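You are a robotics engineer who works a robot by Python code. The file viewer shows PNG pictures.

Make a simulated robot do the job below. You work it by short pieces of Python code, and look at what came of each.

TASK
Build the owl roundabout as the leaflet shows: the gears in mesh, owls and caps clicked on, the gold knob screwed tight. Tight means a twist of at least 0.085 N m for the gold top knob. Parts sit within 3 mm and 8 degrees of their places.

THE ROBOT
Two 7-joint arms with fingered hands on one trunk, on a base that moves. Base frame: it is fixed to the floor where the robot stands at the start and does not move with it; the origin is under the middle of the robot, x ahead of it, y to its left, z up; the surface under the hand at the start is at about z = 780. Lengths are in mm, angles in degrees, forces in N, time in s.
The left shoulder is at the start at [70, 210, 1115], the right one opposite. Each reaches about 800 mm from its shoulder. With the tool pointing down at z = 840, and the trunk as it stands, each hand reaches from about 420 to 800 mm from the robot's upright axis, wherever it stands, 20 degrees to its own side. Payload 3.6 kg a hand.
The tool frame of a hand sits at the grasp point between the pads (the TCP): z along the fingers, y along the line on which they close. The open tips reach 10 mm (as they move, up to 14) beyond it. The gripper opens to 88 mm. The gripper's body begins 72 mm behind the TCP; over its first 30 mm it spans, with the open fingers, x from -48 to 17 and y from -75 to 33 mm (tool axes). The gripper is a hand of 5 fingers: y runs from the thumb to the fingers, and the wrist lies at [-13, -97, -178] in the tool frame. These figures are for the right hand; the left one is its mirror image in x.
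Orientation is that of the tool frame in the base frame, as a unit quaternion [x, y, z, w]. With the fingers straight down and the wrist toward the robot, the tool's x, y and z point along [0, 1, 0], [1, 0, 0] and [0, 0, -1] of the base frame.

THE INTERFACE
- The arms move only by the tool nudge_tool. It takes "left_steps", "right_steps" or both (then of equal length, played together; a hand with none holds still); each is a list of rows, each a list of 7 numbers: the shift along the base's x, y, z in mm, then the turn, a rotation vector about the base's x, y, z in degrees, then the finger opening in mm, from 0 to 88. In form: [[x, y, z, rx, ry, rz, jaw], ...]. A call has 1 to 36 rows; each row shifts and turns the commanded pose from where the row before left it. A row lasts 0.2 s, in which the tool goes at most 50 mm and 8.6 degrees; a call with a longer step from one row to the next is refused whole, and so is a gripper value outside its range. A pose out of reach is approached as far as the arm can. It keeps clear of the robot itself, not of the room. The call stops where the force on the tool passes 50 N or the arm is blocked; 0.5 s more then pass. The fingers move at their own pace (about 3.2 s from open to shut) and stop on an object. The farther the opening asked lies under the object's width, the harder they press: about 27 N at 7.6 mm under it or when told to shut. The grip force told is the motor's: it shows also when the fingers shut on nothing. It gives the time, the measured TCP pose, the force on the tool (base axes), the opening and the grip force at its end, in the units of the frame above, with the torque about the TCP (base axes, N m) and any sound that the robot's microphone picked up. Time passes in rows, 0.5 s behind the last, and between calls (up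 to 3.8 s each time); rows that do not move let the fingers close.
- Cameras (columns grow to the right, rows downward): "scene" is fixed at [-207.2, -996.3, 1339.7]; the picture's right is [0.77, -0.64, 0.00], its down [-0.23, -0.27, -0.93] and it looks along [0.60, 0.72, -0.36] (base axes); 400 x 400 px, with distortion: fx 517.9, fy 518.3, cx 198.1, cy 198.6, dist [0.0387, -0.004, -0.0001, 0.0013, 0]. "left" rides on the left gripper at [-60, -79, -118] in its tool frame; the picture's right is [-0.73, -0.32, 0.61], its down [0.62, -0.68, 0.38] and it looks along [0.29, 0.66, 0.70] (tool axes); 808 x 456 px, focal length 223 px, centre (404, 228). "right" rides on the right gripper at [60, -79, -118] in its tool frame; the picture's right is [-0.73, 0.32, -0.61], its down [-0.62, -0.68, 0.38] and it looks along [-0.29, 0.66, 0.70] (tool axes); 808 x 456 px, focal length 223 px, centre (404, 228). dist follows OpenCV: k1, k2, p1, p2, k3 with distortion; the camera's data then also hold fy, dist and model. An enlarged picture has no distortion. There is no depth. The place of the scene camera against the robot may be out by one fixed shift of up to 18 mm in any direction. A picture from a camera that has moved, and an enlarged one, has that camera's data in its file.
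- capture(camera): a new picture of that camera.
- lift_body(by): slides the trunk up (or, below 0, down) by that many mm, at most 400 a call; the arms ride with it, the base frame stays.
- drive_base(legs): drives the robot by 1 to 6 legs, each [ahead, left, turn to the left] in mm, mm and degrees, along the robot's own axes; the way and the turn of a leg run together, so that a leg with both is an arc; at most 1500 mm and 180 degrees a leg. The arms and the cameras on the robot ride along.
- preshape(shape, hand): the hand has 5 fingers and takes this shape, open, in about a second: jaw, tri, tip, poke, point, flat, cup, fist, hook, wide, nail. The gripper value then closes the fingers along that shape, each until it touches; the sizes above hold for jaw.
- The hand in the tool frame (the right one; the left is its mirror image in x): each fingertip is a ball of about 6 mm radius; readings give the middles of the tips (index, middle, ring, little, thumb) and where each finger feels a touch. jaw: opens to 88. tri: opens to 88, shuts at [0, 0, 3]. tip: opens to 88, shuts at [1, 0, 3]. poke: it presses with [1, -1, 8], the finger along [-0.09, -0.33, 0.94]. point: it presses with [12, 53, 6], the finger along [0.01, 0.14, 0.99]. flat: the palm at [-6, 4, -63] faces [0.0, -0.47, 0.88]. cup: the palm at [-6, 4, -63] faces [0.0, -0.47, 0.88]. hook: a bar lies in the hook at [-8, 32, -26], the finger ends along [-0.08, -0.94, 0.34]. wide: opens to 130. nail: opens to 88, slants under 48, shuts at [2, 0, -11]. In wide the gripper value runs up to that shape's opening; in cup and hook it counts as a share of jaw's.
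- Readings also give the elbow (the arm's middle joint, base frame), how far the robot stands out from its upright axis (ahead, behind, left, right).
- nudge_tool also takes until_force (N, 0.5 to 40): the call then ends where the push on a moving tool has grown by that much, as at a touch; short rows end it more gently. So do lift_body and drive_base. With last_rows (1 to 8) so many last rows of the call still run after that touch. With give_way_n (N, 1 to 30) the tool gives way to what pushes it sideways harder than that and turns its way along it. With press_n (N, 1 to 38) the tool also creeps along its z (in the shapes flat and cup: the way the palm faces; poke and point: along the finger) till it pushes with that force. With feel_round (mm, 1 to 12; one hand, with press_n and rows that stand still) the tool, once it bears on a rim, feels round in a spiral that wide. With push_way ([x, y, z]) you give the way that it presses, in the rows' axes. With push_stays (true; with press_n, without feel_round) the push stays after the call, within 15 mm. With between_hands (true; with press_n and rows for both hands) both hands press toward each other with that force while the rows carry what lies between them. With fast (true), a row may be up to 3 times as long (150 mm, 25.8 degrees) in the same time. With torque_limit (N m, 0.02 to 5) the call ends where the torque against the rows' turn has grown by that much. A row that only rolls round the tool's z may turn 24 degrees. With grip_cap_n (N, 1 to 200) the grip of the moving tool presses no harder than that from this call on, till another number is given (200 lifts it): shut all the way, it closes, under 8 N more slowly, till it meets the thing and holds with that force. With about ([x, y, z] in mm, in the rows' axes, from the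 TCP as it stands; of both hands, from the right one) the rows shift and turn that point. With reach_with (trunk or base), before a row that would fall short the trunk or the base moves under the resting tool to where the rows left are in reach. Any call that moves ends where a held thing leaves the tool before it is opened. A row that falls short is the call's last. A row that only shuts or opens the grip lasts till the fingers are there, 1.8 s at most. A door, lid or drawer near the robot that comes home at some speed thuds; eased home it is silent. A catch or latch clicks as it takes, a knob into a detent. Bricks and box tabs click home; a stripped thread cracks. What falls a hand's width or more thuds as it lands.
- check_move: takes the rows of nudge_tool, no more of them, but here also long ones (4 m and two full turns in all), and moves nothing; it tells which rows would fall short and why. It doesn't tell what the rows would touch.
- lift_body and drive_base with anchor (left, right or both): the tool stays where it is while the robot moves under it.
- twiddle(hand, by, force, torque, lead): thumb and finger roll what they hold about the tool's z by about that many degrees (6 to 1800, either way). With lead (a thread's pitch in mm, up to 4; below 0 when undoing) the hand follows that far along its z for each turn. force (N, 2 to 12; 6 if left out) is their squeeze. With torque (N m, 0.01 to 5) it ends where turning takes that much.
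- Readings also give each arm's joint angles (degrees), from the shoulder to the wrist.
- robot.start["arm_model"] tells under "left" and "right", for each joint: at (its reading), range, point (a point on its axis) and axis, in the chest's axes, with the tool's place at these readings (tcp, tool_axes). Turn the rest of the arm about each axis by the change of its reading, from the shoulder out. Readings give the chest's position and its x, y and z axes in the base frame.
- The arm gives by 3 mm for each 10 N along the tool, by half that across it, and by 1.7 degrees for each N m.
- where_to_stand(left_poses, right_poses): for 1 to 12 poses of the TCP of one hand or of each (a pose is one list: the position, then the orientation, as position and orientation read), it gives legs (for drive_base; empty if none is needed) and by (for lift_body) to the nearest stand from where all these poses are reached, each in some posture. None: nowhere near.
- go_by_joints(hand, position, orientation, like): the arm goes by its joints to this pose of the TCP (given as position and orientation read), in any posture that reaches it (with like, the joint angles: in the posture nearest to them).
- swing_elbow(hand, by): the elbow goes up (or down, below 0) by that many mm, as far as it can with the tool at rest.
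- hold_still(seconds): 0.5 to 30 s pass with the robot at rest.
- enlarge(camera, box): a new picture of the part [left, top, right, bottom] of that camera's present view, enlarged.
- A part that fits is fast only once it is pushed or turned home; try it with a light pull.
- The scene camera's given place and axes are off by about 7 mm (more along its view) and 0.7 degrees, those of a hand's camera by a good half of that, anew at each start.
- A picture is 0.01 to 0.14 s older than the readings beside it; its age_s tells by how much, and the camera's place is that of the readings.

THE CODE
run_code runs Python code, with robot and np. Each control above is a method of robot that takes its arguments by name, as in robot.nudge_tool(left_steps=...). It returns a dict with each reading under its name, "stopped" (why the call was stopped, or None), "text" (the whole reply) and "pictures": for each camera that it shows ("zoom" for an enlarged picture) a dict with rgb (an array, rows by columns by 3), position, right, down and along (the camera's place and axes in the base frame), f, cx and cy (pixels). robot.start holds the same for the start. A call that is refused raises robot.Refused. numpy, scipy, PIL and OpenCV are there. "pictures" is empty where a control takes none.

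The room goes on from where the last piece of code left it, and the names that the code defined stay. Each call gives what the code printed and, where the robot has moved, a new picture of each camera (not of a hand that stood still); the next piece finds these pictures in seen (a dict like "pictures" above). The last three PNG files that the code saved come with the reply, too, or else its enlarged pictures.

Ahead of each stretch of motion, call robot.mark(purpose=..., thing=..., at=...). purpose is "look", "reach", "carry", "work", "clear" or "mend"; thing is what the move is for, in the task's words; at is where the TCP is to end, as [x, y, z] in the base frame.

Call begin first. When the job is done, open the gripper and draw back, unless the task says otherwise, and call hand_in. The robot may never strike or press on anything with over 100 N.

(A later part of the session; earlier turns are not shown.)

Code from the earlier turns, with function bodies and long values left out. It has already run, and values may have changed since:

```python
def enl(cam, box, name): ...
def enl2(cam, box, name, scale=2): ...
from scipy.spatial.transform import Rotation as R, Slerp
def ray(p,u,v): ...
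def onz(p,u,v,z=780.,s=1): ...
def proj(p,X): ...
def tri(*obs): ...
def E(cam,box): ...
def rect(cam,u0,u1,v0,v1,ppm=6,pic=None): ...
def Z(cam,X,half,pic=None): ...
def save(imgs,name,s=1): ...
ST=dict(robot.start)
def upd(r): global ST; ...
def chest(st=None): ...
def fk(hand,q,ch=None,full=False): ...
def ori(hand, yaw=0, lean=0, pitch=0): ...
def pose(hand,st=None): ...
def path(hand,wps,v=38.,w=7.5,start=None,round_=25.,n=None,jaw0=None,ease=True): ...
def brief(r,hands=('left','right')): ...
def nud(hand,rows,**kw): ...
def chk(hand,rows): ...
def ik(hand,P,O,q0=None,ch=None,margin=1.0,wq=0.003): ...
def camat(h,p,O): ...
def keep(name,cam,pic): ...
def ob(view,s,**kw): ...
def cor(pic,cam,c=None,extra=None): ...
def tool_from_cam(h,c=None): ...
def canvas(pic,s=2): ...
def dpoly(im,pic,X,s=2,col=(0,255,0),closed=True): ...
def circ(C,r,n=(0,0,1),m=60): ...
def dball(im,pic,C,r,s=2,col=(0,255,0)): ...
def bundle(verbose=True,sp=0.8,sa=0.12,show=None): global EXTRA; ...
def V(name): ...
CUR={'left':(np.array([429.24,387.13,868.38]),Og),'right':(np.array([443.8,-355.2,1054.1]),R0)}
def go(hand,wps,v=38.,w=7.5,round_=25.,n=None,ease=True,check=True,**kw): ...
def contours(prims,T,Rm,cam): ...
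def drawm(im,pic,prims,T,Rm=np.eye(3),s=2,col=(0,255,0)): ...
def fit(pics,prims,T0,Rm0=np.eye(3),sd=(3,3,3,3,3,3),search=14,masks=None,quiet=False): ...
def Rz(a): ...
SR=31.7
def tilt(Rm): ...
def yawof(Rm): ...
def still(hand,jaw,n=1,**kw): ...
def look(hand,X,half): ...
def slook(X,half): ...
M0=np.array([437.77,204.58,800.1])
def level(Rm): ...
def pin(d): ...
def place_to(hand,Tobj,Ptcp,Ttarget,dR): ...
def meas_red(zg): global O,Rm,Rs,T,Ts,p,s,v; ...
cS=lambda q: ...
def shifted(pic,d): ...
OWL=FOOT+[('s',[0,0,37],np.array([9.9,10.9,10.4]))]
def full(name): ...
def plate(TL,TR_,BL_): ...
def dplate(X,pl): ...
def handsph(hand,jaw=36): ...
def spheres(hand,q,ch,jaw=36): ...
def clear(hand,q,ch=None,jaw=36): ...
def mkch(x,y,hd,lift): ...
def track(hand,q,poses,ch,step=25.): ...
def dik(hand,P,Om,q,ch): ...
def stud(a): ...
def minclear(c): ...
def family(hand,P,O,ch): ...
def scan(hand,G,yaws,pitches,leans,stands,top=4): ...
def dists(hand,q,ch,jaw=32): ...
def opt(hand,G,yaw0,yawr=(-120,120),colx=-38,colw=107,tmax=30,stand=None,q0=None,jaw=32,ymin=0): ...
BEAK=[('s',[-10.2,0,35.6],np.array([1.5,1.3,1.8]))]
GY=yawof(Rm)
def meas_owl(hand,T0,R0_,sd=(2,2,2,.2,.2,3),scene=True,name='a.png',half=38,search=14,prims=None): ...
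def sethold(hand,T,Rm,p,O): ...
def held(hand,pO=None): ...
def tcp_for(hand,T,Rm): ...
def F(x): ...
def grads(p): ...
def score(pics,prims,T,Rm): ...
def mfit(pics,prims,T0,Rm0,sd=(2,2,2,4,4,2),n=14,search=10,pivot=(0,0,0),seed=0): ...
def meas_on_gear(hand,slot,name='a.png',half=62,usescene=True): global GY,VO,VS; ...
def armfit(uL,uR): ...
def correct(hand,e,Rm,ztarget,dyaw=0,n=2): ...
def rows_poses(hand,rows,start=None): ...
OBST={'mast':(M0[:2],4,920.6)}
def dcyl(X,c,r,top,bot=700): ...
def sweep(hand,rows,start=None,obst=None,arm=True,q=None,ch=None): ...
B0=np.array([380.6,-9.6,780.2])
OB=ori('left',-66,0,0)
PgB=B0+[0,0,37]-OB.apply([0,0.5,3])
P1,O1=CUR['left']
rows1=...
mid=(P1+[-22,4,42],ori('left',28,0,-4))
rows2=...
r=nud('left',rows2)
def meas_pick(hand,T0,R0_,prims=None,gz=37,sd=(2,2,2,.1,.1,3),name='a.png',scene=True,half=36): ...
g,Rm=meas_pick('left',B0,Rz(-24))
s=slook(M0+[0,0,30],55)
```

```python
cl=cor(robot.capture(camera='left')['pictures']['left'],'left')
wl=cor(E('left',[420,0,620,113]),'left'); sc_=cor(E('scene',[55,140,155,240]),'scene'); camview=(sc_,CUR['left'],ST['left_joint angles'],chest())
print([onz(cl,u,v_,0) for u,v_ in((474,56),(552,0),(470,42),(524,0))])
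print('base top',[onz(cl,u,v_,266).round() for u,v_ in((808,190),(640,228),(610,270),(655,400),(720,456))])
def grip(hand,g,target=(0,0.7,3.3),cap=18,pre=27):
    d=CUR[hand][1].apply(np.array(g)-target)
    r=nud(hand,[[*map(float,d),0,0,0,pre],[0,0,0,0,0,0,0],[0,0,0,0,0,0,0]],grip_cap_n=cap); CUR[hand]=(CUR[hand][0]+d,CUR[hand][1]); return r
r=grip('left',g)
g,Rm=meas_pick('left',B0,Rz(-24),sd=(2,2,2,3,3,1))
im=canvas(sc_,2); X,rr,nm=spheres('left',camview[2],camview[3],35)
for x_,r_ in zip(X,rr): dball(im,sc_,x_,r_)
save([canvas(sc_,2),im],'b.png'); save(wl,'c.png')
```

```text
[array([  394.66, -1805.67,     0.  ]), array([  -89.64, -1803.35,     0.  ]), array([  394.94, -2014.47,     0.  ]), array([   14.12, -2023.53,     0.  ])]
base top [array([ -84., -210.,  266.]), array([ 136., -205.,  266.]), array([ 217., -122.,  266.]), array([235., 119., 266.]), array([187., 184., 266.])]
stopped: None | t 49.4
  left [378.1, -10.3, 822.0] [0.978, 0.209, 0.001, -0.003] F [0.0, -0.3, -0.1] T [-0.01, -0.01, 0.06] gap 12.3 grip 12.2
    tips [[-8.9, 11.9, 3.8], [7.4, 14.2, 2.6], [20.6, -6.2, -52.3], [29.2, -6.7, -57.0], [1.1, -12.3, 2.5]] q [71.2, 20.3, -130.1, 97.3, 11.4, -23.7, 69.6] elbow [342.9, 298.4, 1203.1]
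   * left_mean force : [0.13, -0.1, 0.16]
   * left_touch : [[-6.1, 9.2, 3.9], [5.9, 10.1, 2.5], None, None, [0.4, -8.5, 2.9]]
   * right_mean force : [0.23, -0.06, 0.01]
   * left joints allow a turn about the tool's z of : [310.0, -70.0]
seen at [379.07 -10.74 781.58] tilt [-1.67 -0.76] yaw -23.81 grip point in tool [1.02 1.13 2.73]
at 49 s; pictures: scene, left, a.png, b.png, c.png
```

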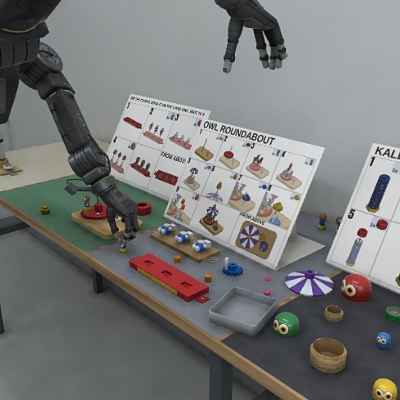

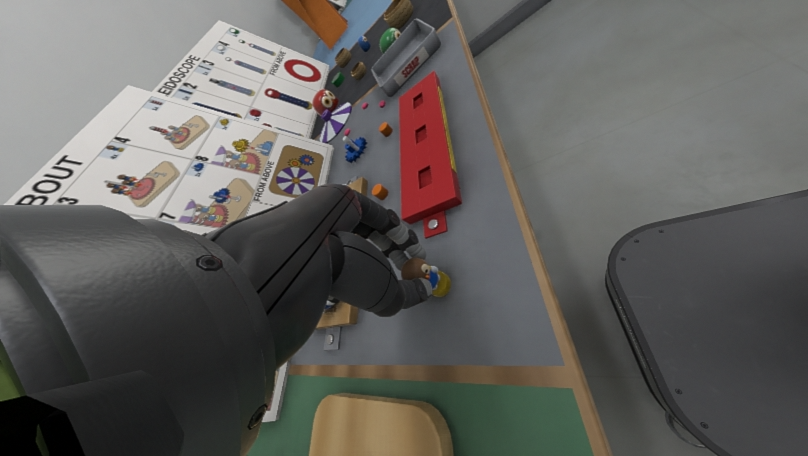

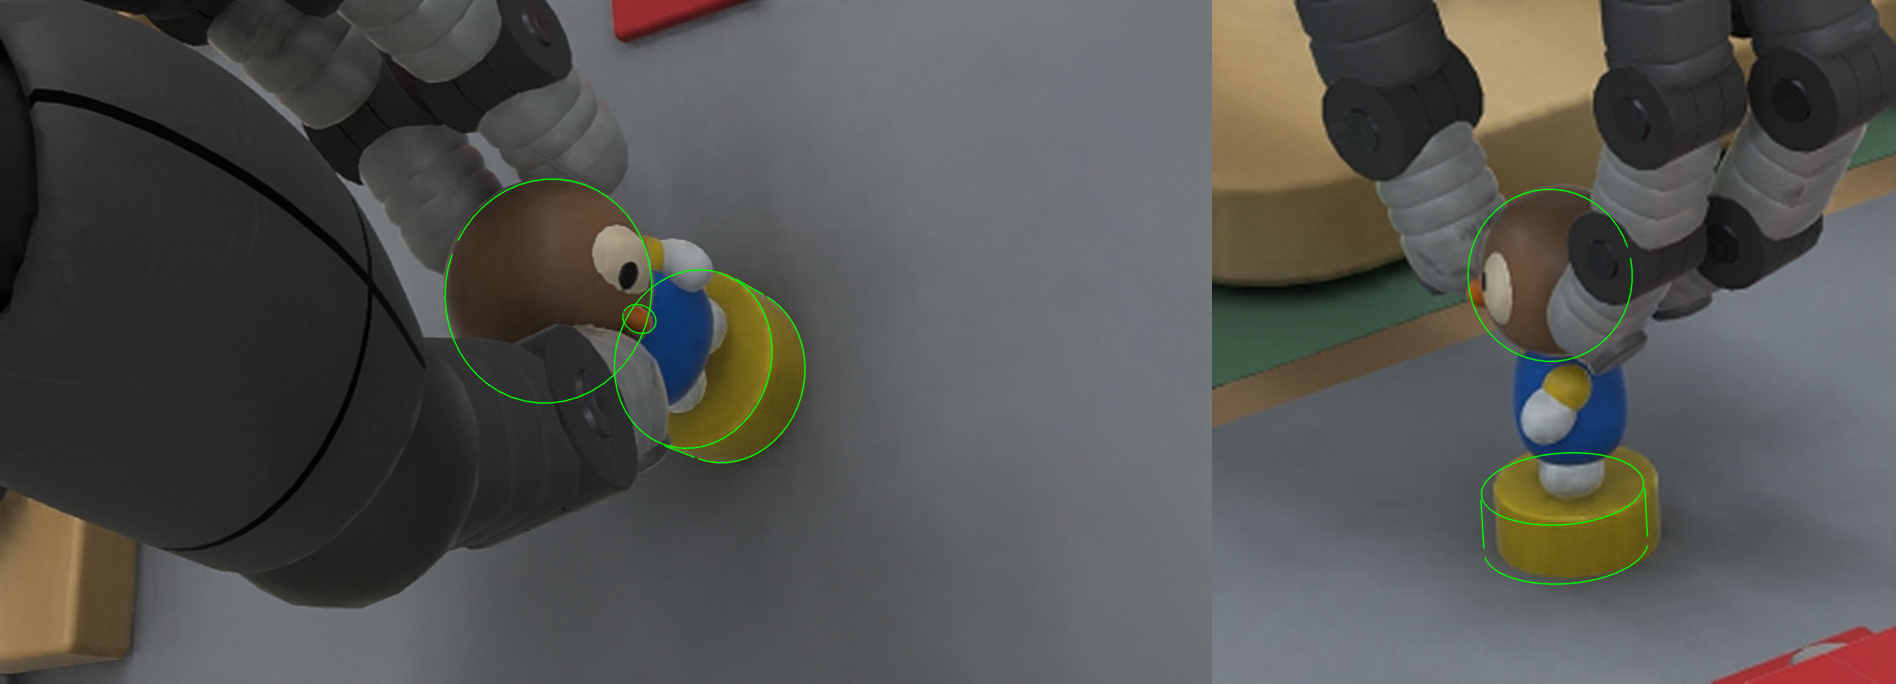

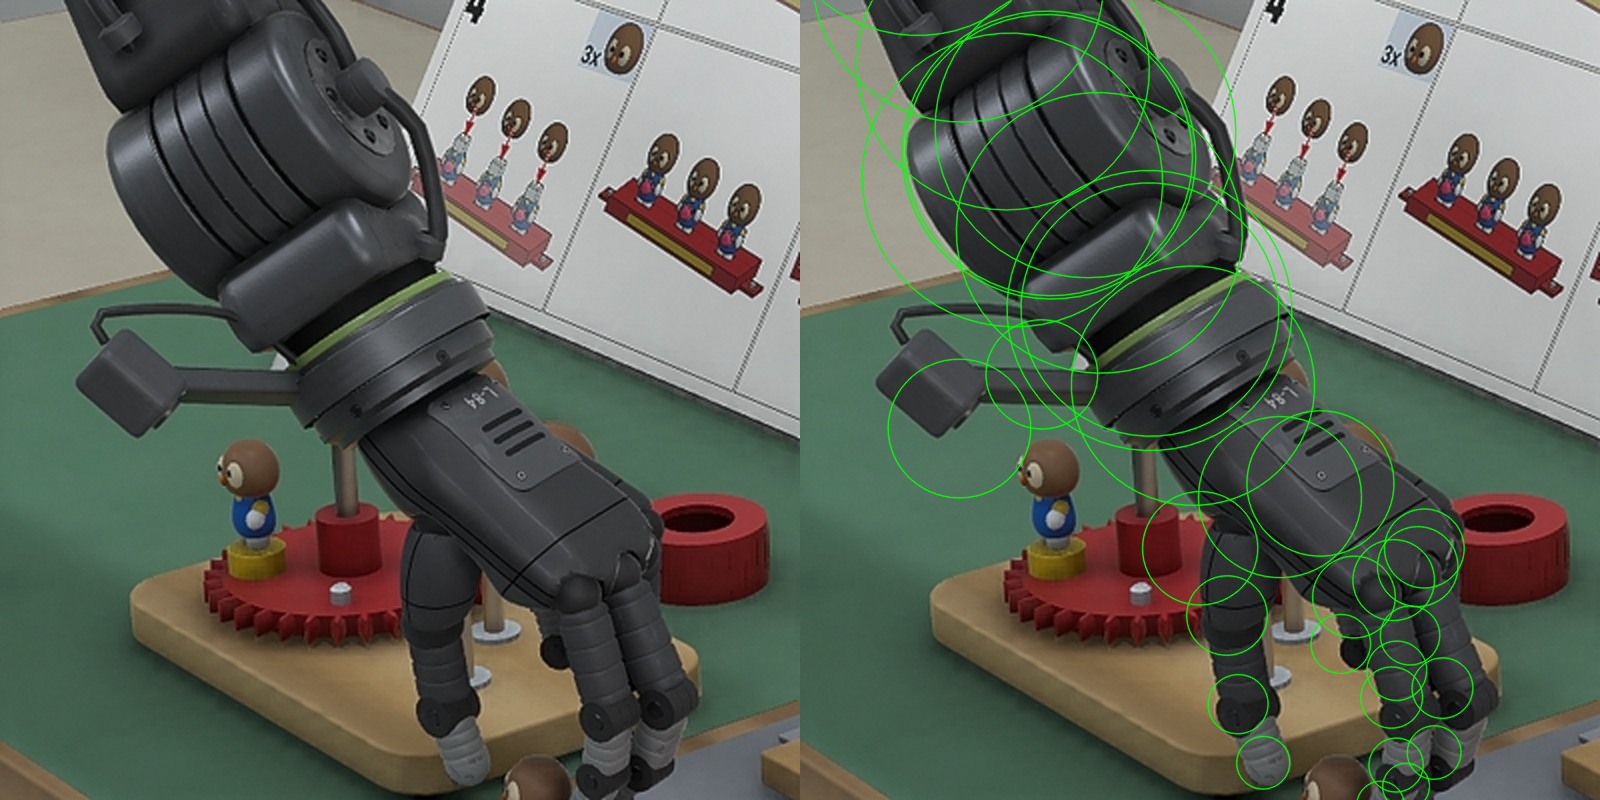

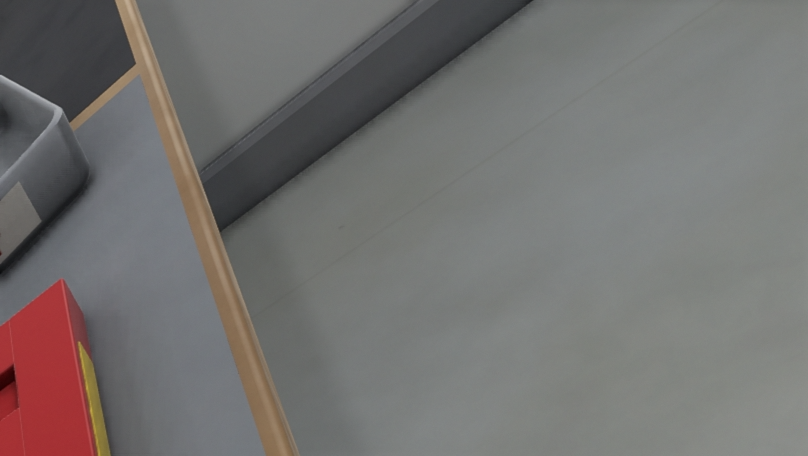

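```python
def handsph(hand,jaw=36):
    j=jaw/2+6
    S=[(7,j,3,7),(-7,j,3,7),(0,-j,2,8),(8,j+8,-11,8),(-8,j+12,-8,8),(0,-j-9,-15,10),(10,0.6*j+20,-33,9),(-8,0.6*j+27,-29,9),(0,-0.5*j-24,-45,12),(5,-38,-68,17),
       (10,20,-65,12),(-8,22,-64,12),(-24,20,-62,12),(-37,14,-62,12),(-22,12,-27,9),(-33,10,-34,9),(-22,-8,-32,9),(-5,-15,-85,24),(-26,-15,-82,22),(-13,-50,-112,34),(-13,-64,-134,38),(64,-88,-128,18),(35,-76,-128,12)]
    S=np.array(S,float)
    if hand=='left': S[:,0]*=-1
    return S
OBST['owlA']=(stud(135+GY)[:2],11,855.6)
Pn,On=tcp_for('left',stud(45+GY),Rz(GY)); print(Pn,On.apply([0,1,0]))
P1=CUR['left'][0]
wps=[(P1+[3,3,40],None,0),([470,120,898],ori('left',-52),0),([494,205,905],On,0),(Pn+[4,4,42],On,0),(Pn+[0,0,12],On,0)]
rows=path('left',wps,start=CUR['left'],v=30,round_=20); sweep('left',rows); chk('left',rows)
```

```text
[457.42 228.2  847.87] [ 0.78 -0.63 -0.01]
{'mast': (15.2, 10, 15.0), 'owlA': (15.4, 2, 15.0)} q end [  80.   53. -133.   98.   15.  -11.   71.] ik err 0.2
15 rows: every row is in reach
at 49 s; pictures: scene
```

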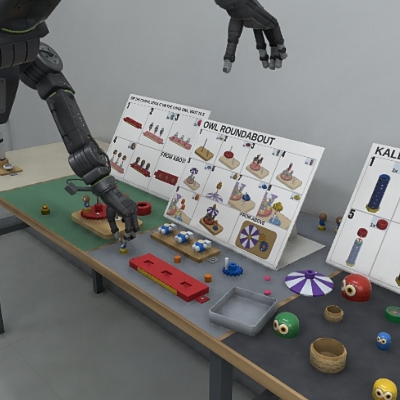

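```python
robot.mark(purpose='carry',thing='owl',at=F(Pn))
r=go('left',wps,v=30,round_=20)
e,Rm=meas_on_gear('left',1); print(CUR['left'][0])
```

```text
stopped: None | t 54.0
  left [458.2, 225.6, 860.9] [0.902, 0.432, -0.013, 0.001] F [0.5, 0.0, -0.2] T [0.04, -0.01, 0.0] gap 12.3 grip 14.8
    tips [[-7.1, 11.6, 4.1], [8.4, 13.4, 3.4], [22.3, -2.9, -55.3], [30.7, -5.1, -58.5], [0.3, -11.8, 1.8]] q [80.4, 52.9, -132.4, 98.8, 16.9, -11.6, 69.0] elbow [266.2, 442.8, 1259.4]
   * left_touch : [[-6.1, 8.4, 4.6], [5.4, 10.2, 2.2], None, None, [0.2, -8.4, 3.0]]
   * left joints allow a turn about the tool's z of : [310.0, -140.0]
    CUR [457.42 228.2  859.87] cam-derived [457.35 225.87 860.43] rot err [ 0.35 -0.01 -0.05]
gear yaw 5.31 tilt [-0.09  0.11] scene sees gear at [-0.27  0.25 -0.1 ] | owl - stud [ 2.27 -2.14 11.67] owl tilt [ 0.86 -0.12] yaw 3.41 head in tool [1.21 1.58 3.44]
[458.92 226.85 860.23]
at 54 s; pictures: scene, left, a.png
```

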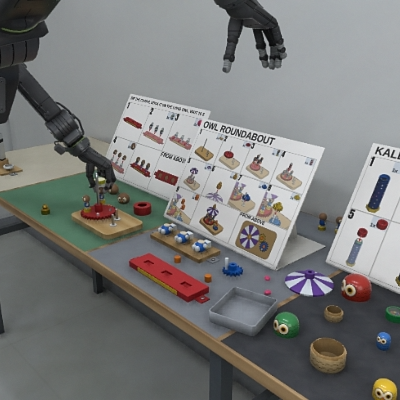

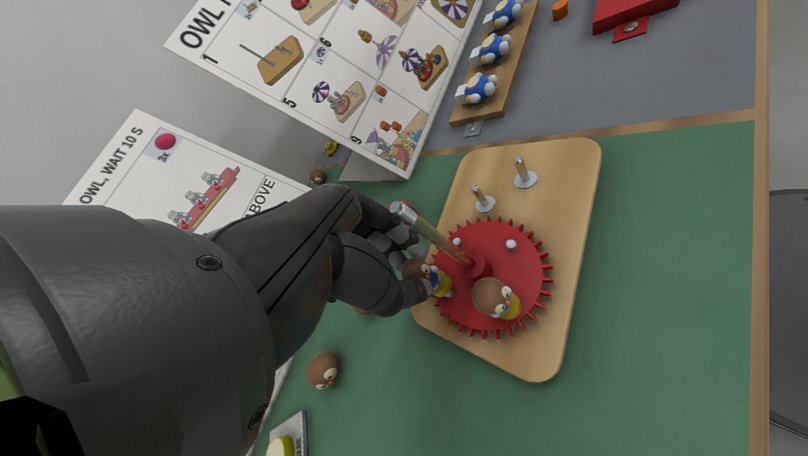

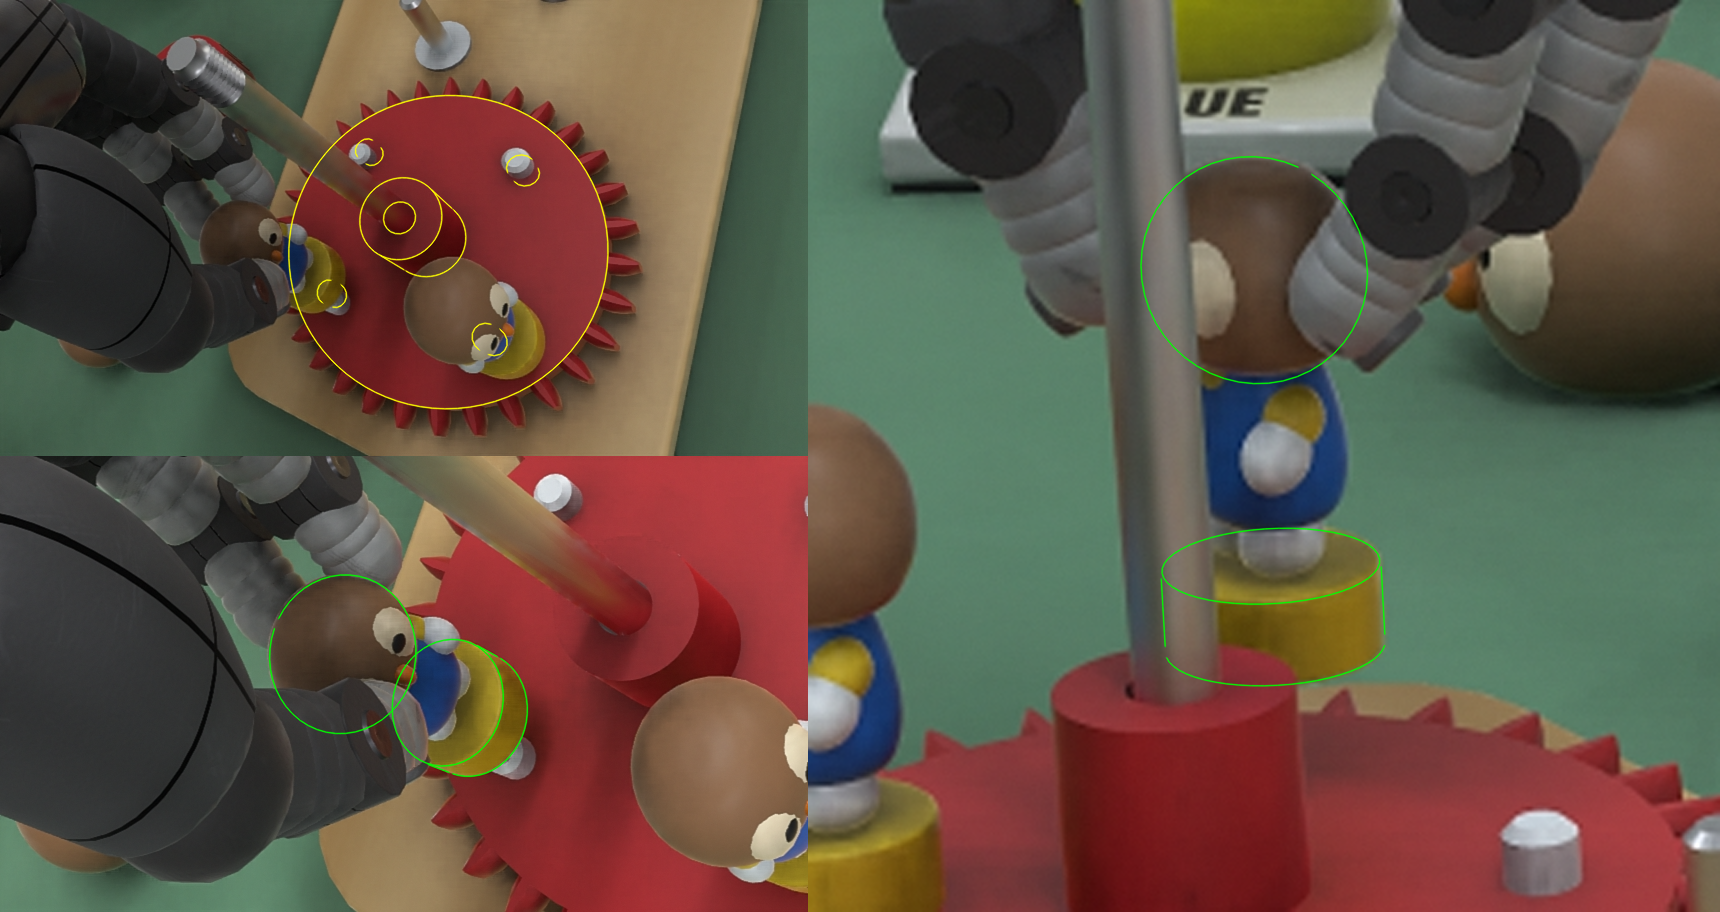

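```python
PLACED=[2]
def gearmodel():
    pr=[('c',[0,0,28],11),('c',[0,0,8],44.25),('c',[0,0,8],11,'near'),('l',[0,0,8],11,20)]
    for k in(1,2,3,4):
        a=np.radians(45+90*(k-1)); c=np.array([SR*np.cos(a),SR*np.sin(a),8])
        if k in PLACED: pr+=[(q[0],np.array(q[1],float)+c,*q[2:]) for q in OWL]
        else: pr+=[('c',c+[0,0,5],3.5,'far'),('c',c,3.5,'near'),('c',c+[0,0,5],3.5)]
    return pr
def fit_gear(v,T0,span=14):
    gm=gearmodel(); Tg,Rg=fit(v,gm[:4],T0,Rz(GY),sd=(2,2,2,.5,.5,0),search=14,quiet=True)
    ys=np.arange(-span,span+.1,0.4); sc=[score([v],gm[4:],Tg,Rg@Rz(y)) for y in ys]
    return fit(v,gm,Tg,Rg@Rz(ys[int(np.argmax(sc))]),sd=(1,1,1,.5,.5,2),search=1,quiet=True)
def meas_on_gear(hand,slot,name='a.png',half=62,usescene=True,span=14):
    global GY,VO,VS
    p,O=tool_from_cam(hand); T0,R0_=held(hand,(p,O))
    v=look(hand,M0+[0,0,20],half); Tg,Rg=fit_gear(v,M0,span)
    sg=slook(M0+[0,0,15],60); Ts,Rs=fit(sg,gearmodel(),M0,Rg,sd=(.5,.5,.3,.2,.2,.2),search=5,quiet=True)
    GY=yawof(Rg); a=np.radians(45+90*(slot-1)); S=M0+Rg@[SR*np.cos(a),SR*np.sin(a),8]
    VO=vo=shifted(look(hand,T0+[0,0,20],34),M0-Tg); VS=s=shifted(slook(T0+M0-Tg+[0,0,18],42),M0-Ts); p=p+M0-Tg
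    T,Rm=mfit([vo,s] if usescene else [vo],OWL,T0+M0-Tg,R0_,sd=(2,2,2,4,4,.3),pivot=(0,0,37))
    sethold(hand,T,Rm,p,O); CUR[hand]=(p,CUR[hand][1])
    print('gear yaw',GY,'tilt',tilt(Rg),'hand/scene see gear at',Tg-M0,Ts-M0,'| owl - stud',T-S,'owl tilt',tilt(Rm),'yaw',yawof(Rm),'head in tool',O.inv().apply(T+Rm@[0,0,37]-p),'TCP',p)
    im=canvas(v,1); drawm(im,v,gearmodel(),Tg,Rg,s=1,col=(255,255,0)); im2=canvas(vo,1); drawm(im2,vo,OWL+BEAK,T,Rm,s=1)
    im3=canvas(s,2.28); drawm(im3,s,OWL+BEAK,T,Rm,s=2.28)
    save([np.vstack([im,im2]),im3[:912]],name); return T-S,Rm
e,Rm=meas_on_gear('left',1)
```

```text
gear yaw 9.65 tilt [0.02 0.13] hand/scene see gear at [-1.81 -0.89  0.66] [-0.6   0.04  0.1 ] | owl - stud [ 4.23 -3.71 11.66] owl tilt [ 0.67 -0.1 ] yaw 3.46 head in tool [1.02 1.35 3.05] TCP [459.16 226.76 859.78]
at 54 s; pictures: a.png
```

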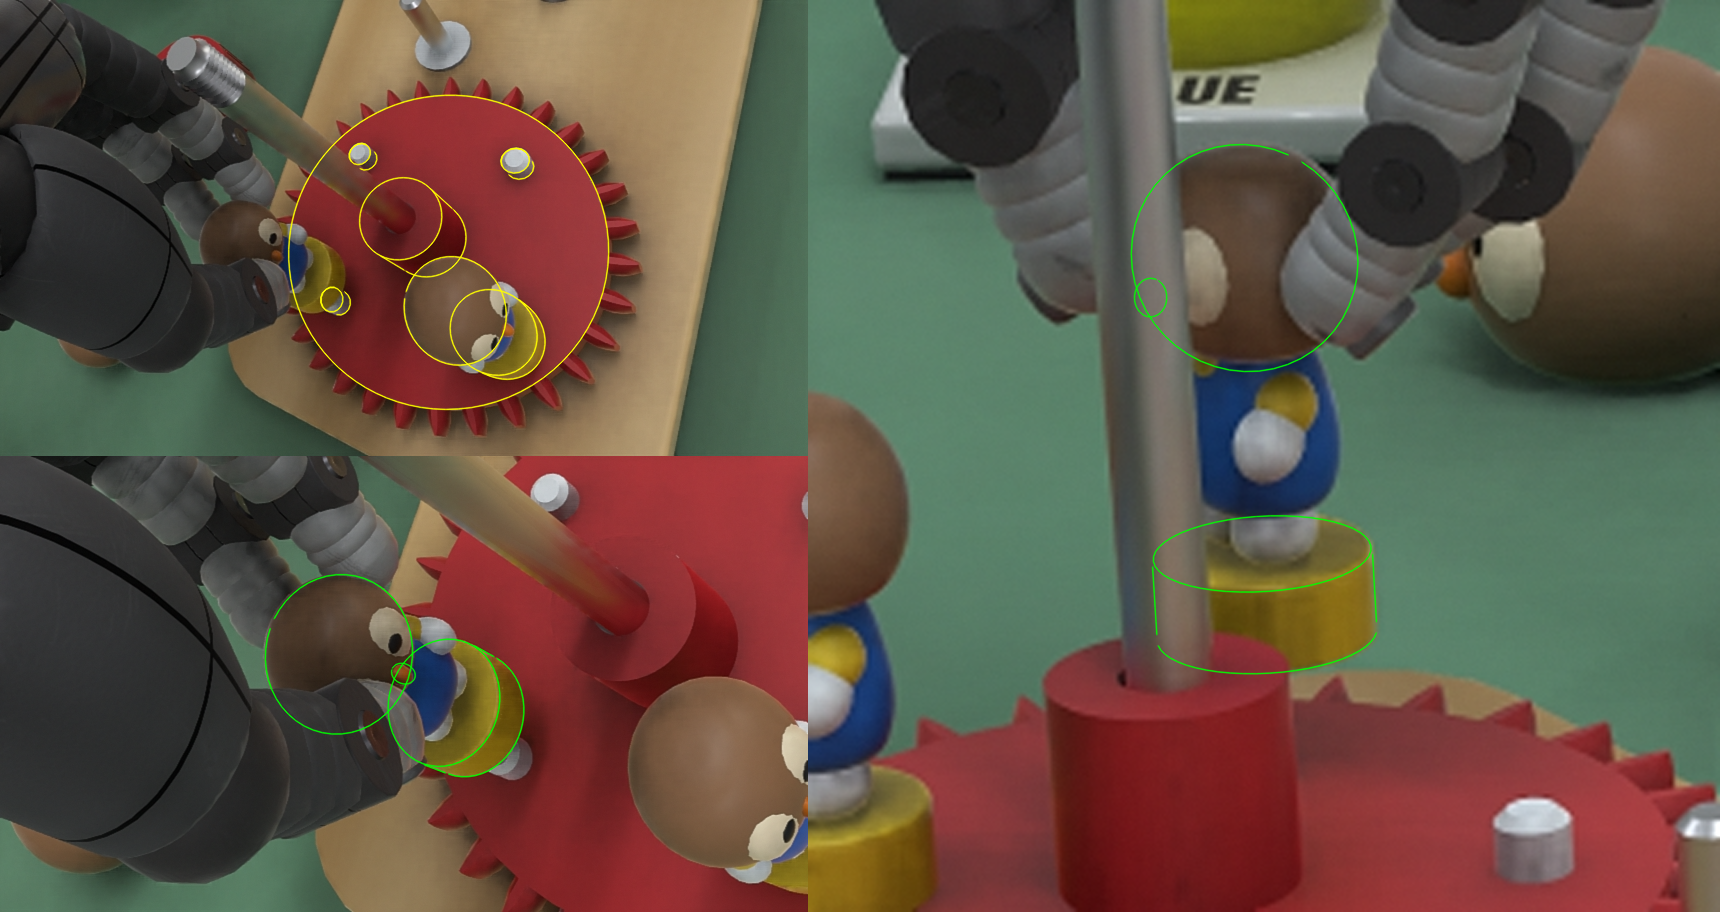

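```python
r=correct('left',e,Rm,7.6,dyaw=6)
e,Rm=meas_on_gear('left',1)
```

```text
stopped: None | t 54.9
  left [453.3, 228.3, 856.7] [0.878, 0.478, -0.007, 0.004] F [-0.1, 0.1, -1.0] T [-0.03, 0.04, -0.01] gap 11.4 grip 16.3
    tips [[-9.5, 11.0, 3.8], [6.9, 12.6, 3.7], [22.3, -2.9, -55.3], [30.7, -5.1, -58.5], [-0.8, -12.6, 3.0]] q [74.2, 55.8, -125.3, 100.8, 13.6, -17.6, 72.0] elbow [250.0, 453.5, 1246.7]
   * left_touch : [[-7.0, 9.1, 3.9], [6.0, 10.5, 3.4], None, None, [0.3, -9.1, 3.0]]
   * left joints allow a turn about the tool's z of : [310.0, -140.0]
    CUR [454.43 230.37 855.7 ] cam-derived [452.42 230.67 855.66] rot err [ 0.29 -0.03 -0.2 ]
gear yaw 9.77 tilt [-0.09  0.12] hand/scene see gear at [-2.73  0.81 -0.33] [-0.59  0.04  0.1 ] | owl - stud [ 0.7  -0.74  7.67] owl tilt [-0.08 -0.09] yaw 9.3 head in tool [0.75 1.39 3.24] TCP [455.15 229.87 856.  ]
at 55 s; pictures: scene, left, a.png
```

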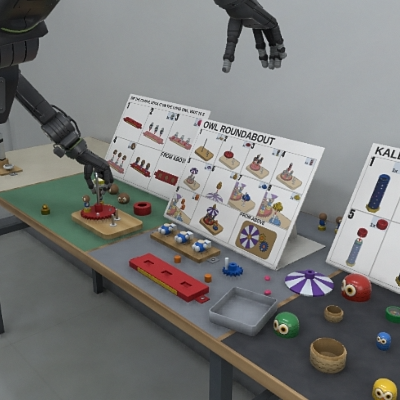

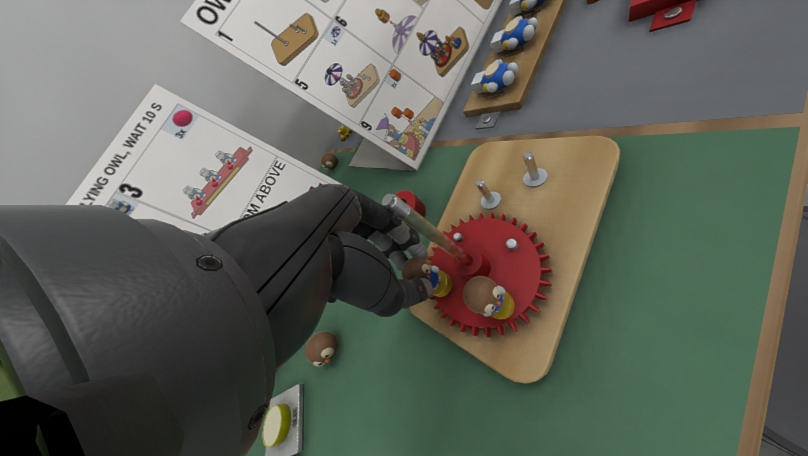

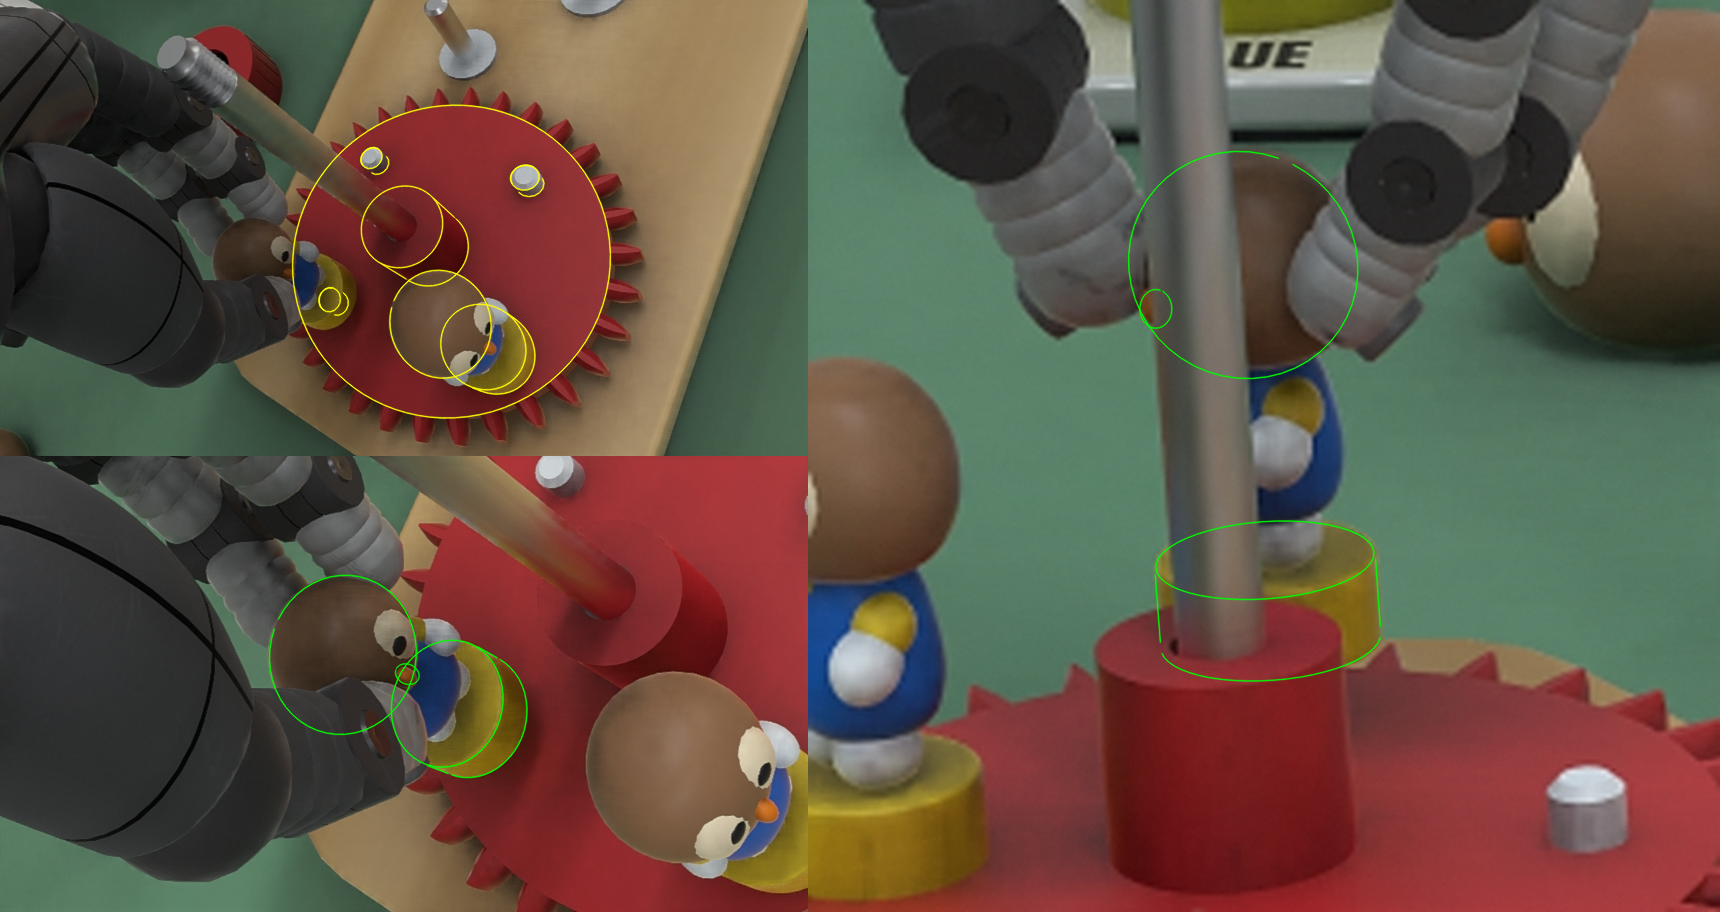

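```python
def press_owl(hand,e,extra=4.2,k=0.8):
    robot.mark(purpose='work',thing='owl',at=F(CUR[hand][0]-e))
    tot=e[2]+extra-0.6; n=int(round(tot/1.15))
    return nud(hand,[[float(-k*e[0]),float(-k*e[1]),-0.6,0,0,0,0]]+[[0,0,float(-tot/n),0,0,0,0]]*n,until_force=12)
r=press_owl('left',e)
e,Rm=meas_on_gear('left',1)
```

```text
stopped: None | t 57.7
  left [453.0, 231.1, 847.4] [0.878, 0.478, -0.007, 0.005] F [1.4, 1.0, 4.5] T [-0.01, 0.0, 0.0] gap 11.7 grip 18.5
    tips [[-7.9, 11.7, 3.4], [8.4, 12.2, 2.2], [22.3, -2.9, -55.3], [30.7, -5.1, -58.5], [-0.9, -12.7, 2.7]] q [71.7, 55.7, -123.5, 99.4, 12.0, -17.2, 72.5] elbow [247.2, 451.6, 1238.3]
   * left_touch : [[-5.8, 8.9, 4.5], [7.5, 8.7, 2.8], None, None, [-1.0, -8.3, 3.5]]
   * left joints allow a turn about the tool's z of : [300.0, -140.0]
   * heard : snap
gear yaw 10.86 tilt [0.56 1.42] hand/scene see gear at [-1.62 -0.97  1.57] [-0.31 -0.13  0.05] | owl - stud [0.1  0.12 0.18] owl tilt [-0.38  0.41] yaw 9.42 head in tool [0.64 1.33 2.63] TCP [454.05 231.61 847.08]
at 58 s; pictures: scene, left, a.png
```

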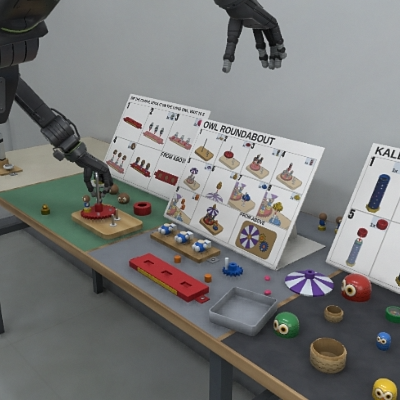

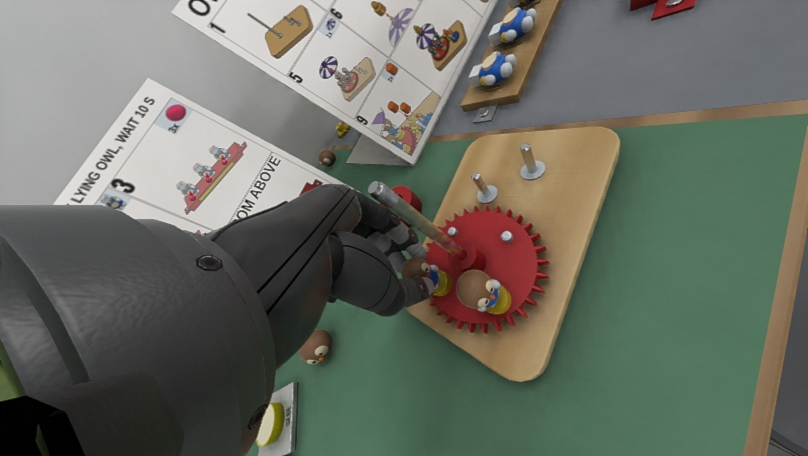

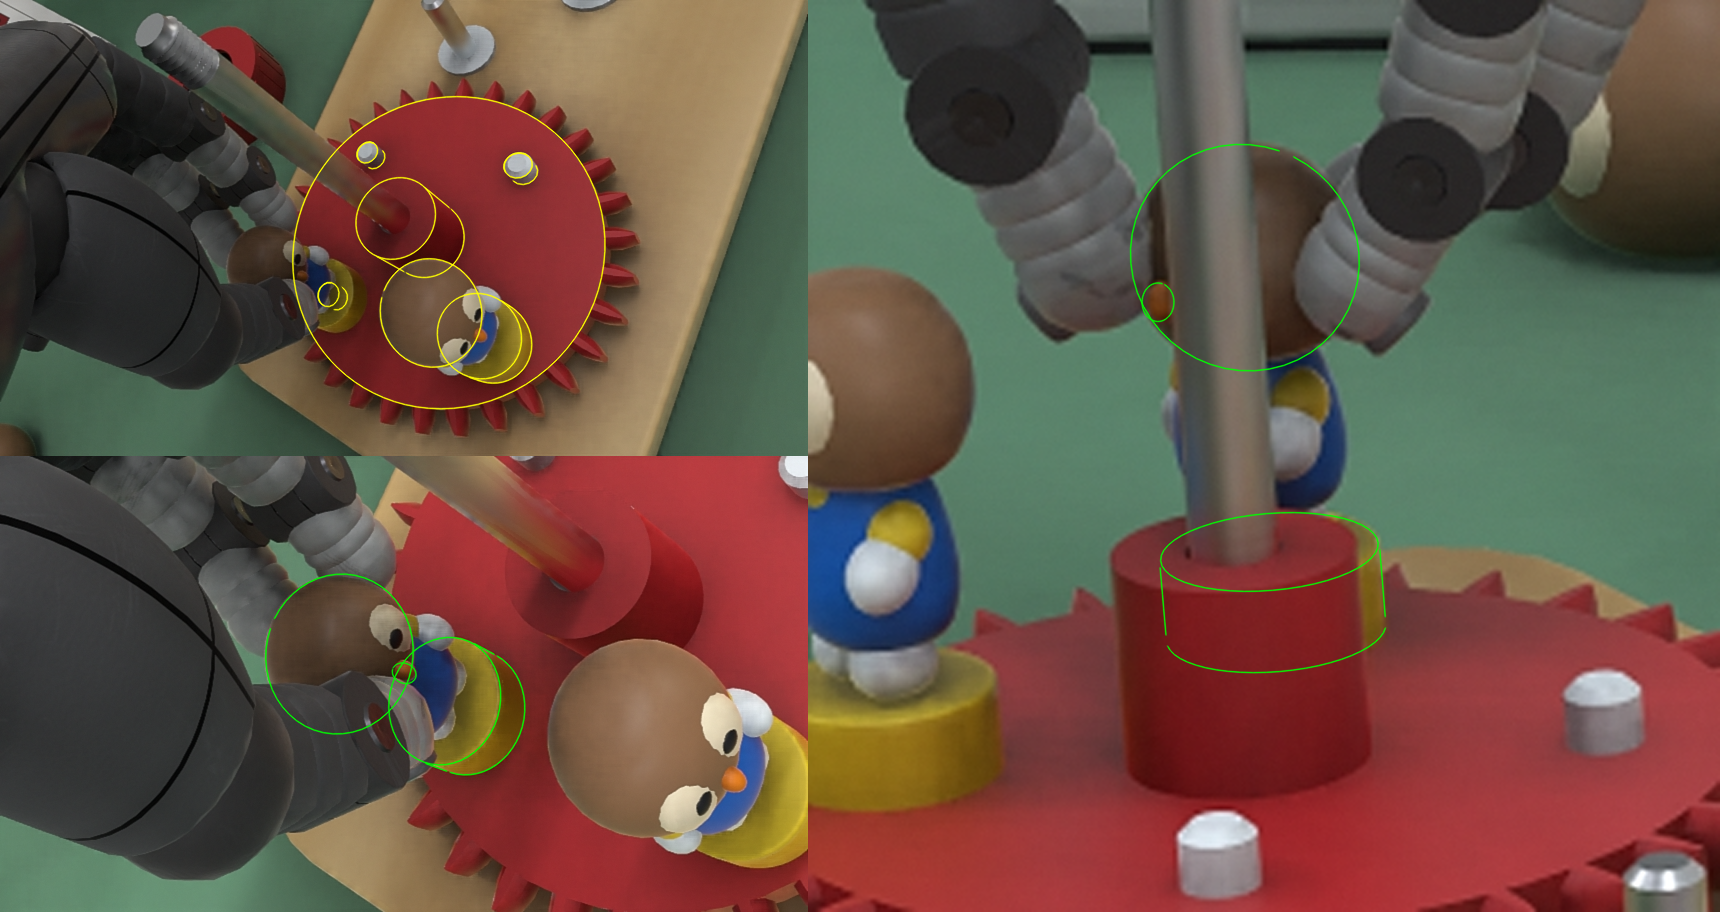

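```python
r=nud('left',[[0,0,2.5,0,0,0,0],[0,0,2,0,0,0,0],[0,0,1.2,0,0,0,0]])
e,Rm=meas_on_gear('left',1)
```

```text
stopped: None | t 58.6
  left [453.3, 230.9, 851.5] [0.878, 0.478, -0.007, 0.005] F [-0.4, -0.1, -1.5] T [-0.01, -0.01, -0.02] gap 11.6 grip 18.0
    tips [[-7.9, 11.7, 3.4], [8.4, 12.2, 2.2], [22.3, -2.9, -55.3], [30.7, -5.1, -58.5], [-0.9, -12.7, 2.7]] q [72.4, 56.0, -123.9, 100.1, 12.5, -17.4, 72.1] elbow [246.9, 451.9, 1242.5]
   * left_touch : [[-6.2, 9.2, 3.6], [7.7, 9.7, 2.6], None, None, [-1.1, -8.8, 2.7]]
   * left joints allow a turn about the tool's z of : [310.0, -140.0]
gear yaw 10.37 tilt [-1.33 -0.34] hand/scene see gear at [-0.45 -0.67  1.49] [0.09 0.66 0.85] | owl - stud [0.03 0.12 0.36] owl tilt [-1.55 -0.48] yaw 9.26 head in tool [0.68 1.34 3.15] TCP [453.14 230.64 849.16]
at 59 s; pictures: scene, left, a.png
```

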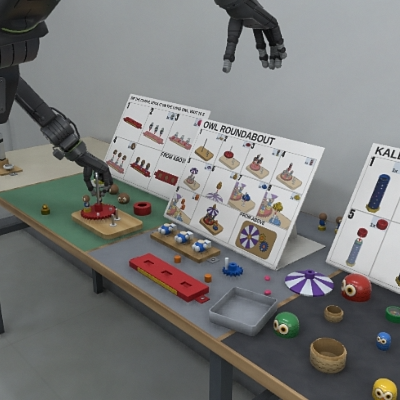

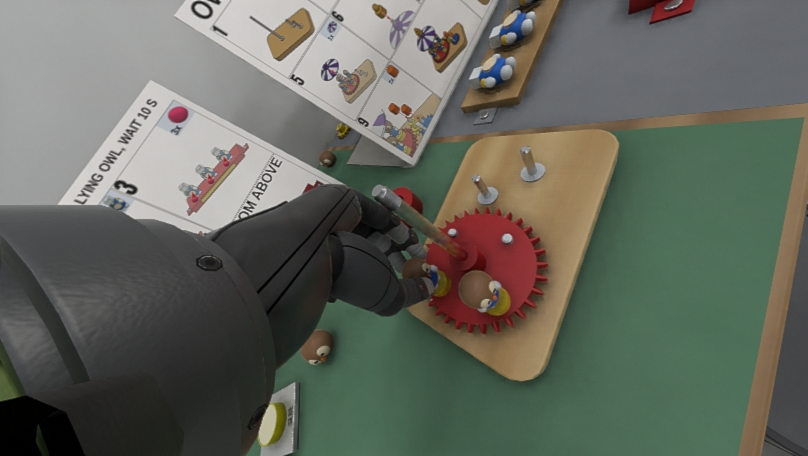

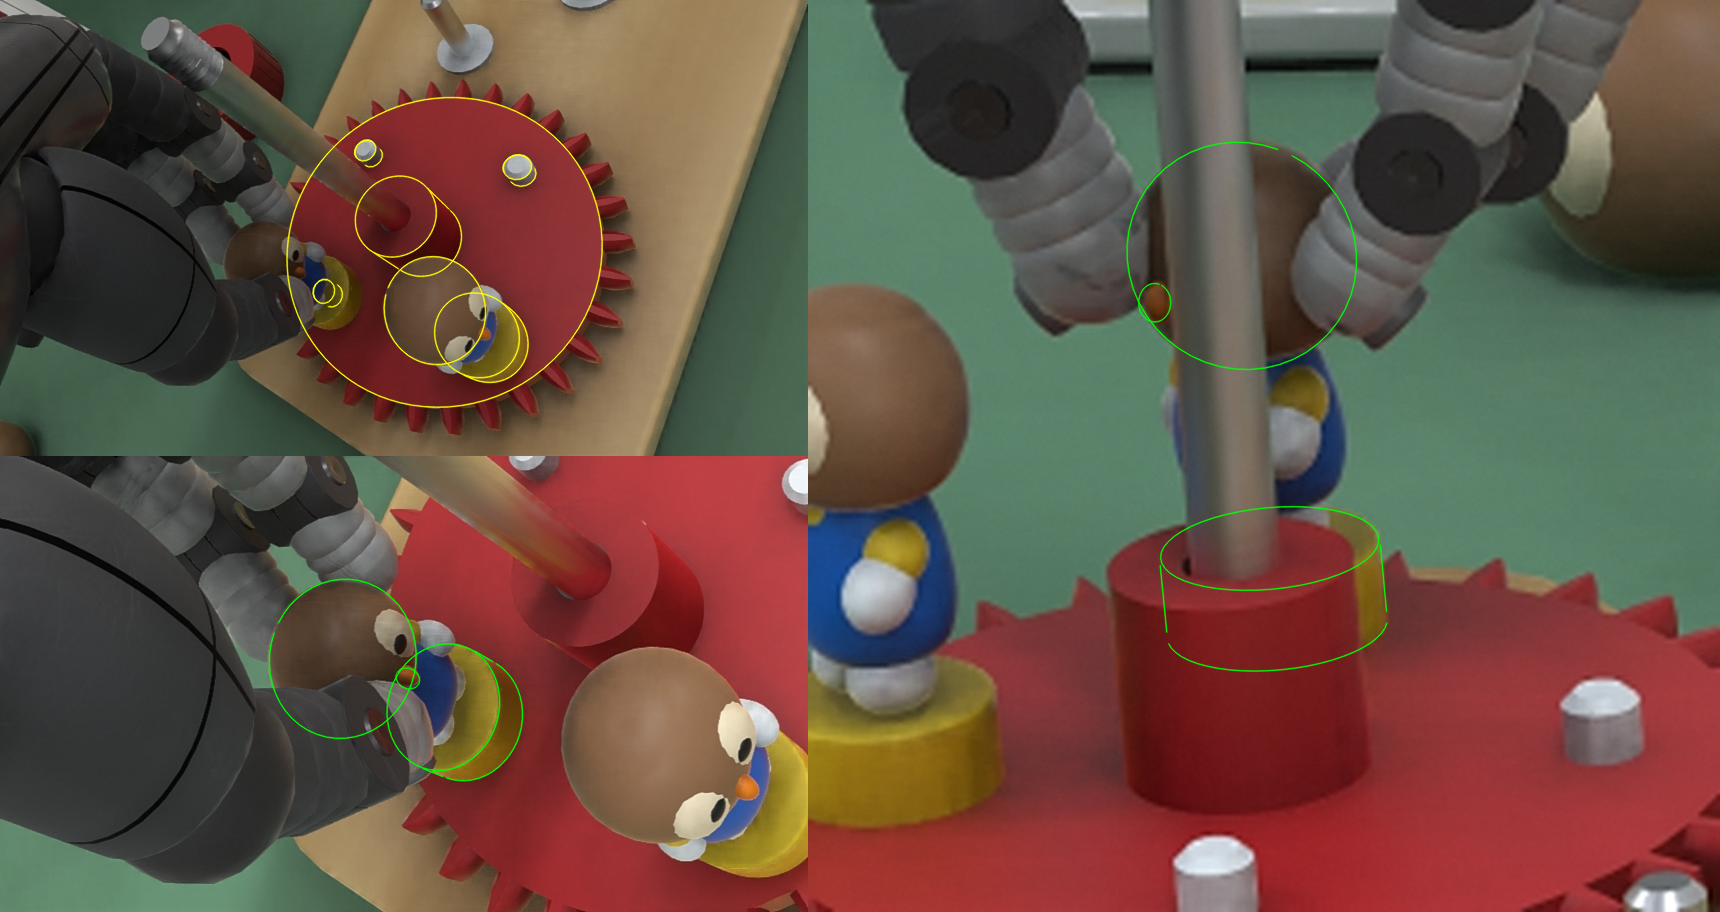

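```python
PLACED=[1,2]; GY=10.4
def place_clear(yaw,lean,pitch,slot=3,others=(2,4),jaw=32):
    O=ori('right',yaw,lean,pitch); P=stud(45+90*(slot-1)+GY)+[0,0,37]-O.apply([0,1,3]); H=handsph('right',jaw); X=P+O.apply(H[:,:3])
    m=(dcyl(X,M0[:2],4,920.6)-H[:,3]); o=min((np.linalg.norm(X-(stud(45+90*(k-1)+GY)+[0,0,37]),axis=1)-11-H[:,3]).min() for k in others)
    return '%3.0f(%2d)/%2.0f'%(m.min(),m.argmin(),o)
for pitch in(-15,-22,-28):
    for lean in(0,-5,-10):
        print(pitch,lean,[place_clear(-35+d,lean,pitch) for d in(-40,-30,-20,-10,0,10,20)])
```

```text
-15 0 [' -1( 9)/ 5', '  2( 9)/ 6', '  5( 9)/ 8', '  9( 9)/11', ' 12( 9)/ 6', ' 11(17)/ 1', ' 10(17)/-3']
-15 -5 [' -8( 9)/ 5', ' -4( 9)/ 6', ' -0( 9)/ 8', '  3( 9)/10', '  5(17)/ 4', '  4(17)/-1', '  3(17)/-4']
-15 -10 ['-14( 9)/ 5', '-10( 9)/ 6', ' -6( 9)/ 8', ' -1( 9)/ 9', ' -1(17)/ 3', ' -2(17)/-2', ' -3(17)/-5']
-22 0 ['  2( 9)/ 7', '  3( 9)/ 8', '  4( 9)/10', '  6( 9)/11', '  8( 9)/ 5', ' 10( 9)/-0', ' 10(17)/-5']
-22 -5 [' -3( 9)/ 7', ' -3( 9)/ 8', ' -2( 9)/10', ' -0( 9)/ 9', '  2( 9)/ 4', '  5( 9)/-2', '  3(17)/-6']
-22 -10 [' -8( 9)/ 7', ' -9( 9)/ 8', ' -8( 9)/10', ' -6( 9)/ 8', ' -3( 9)/ 3', ' -0(17)/-3', ' -4(17)/-6']
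-28 0 ['  7( 9)/ 9', '  7( 9)/10', '  6( 9)/11', '  6( 9)/11', '  6( 9)/ 5', '  7( 9)/-0', '  7( 9)/-5']
-28 -5 ['  3( 9)/ 9', '  1( 9)/10', '  1( 9)/11', '  0( 9)/ 9', '  0( 9)/ 4', '  1( 9)/-1', '  2( 9)/-6']
-28 -10 [' -1( 9)/ 9', ' -3( 9)/10', ' -5( 9)/11', ' -6( 9)/ 8', ' -6( 9)/ 3', ' -5( 9)/-2', ' -3( 9)/-6']
at 59 s; pictures: none, as the robot has not moved
```

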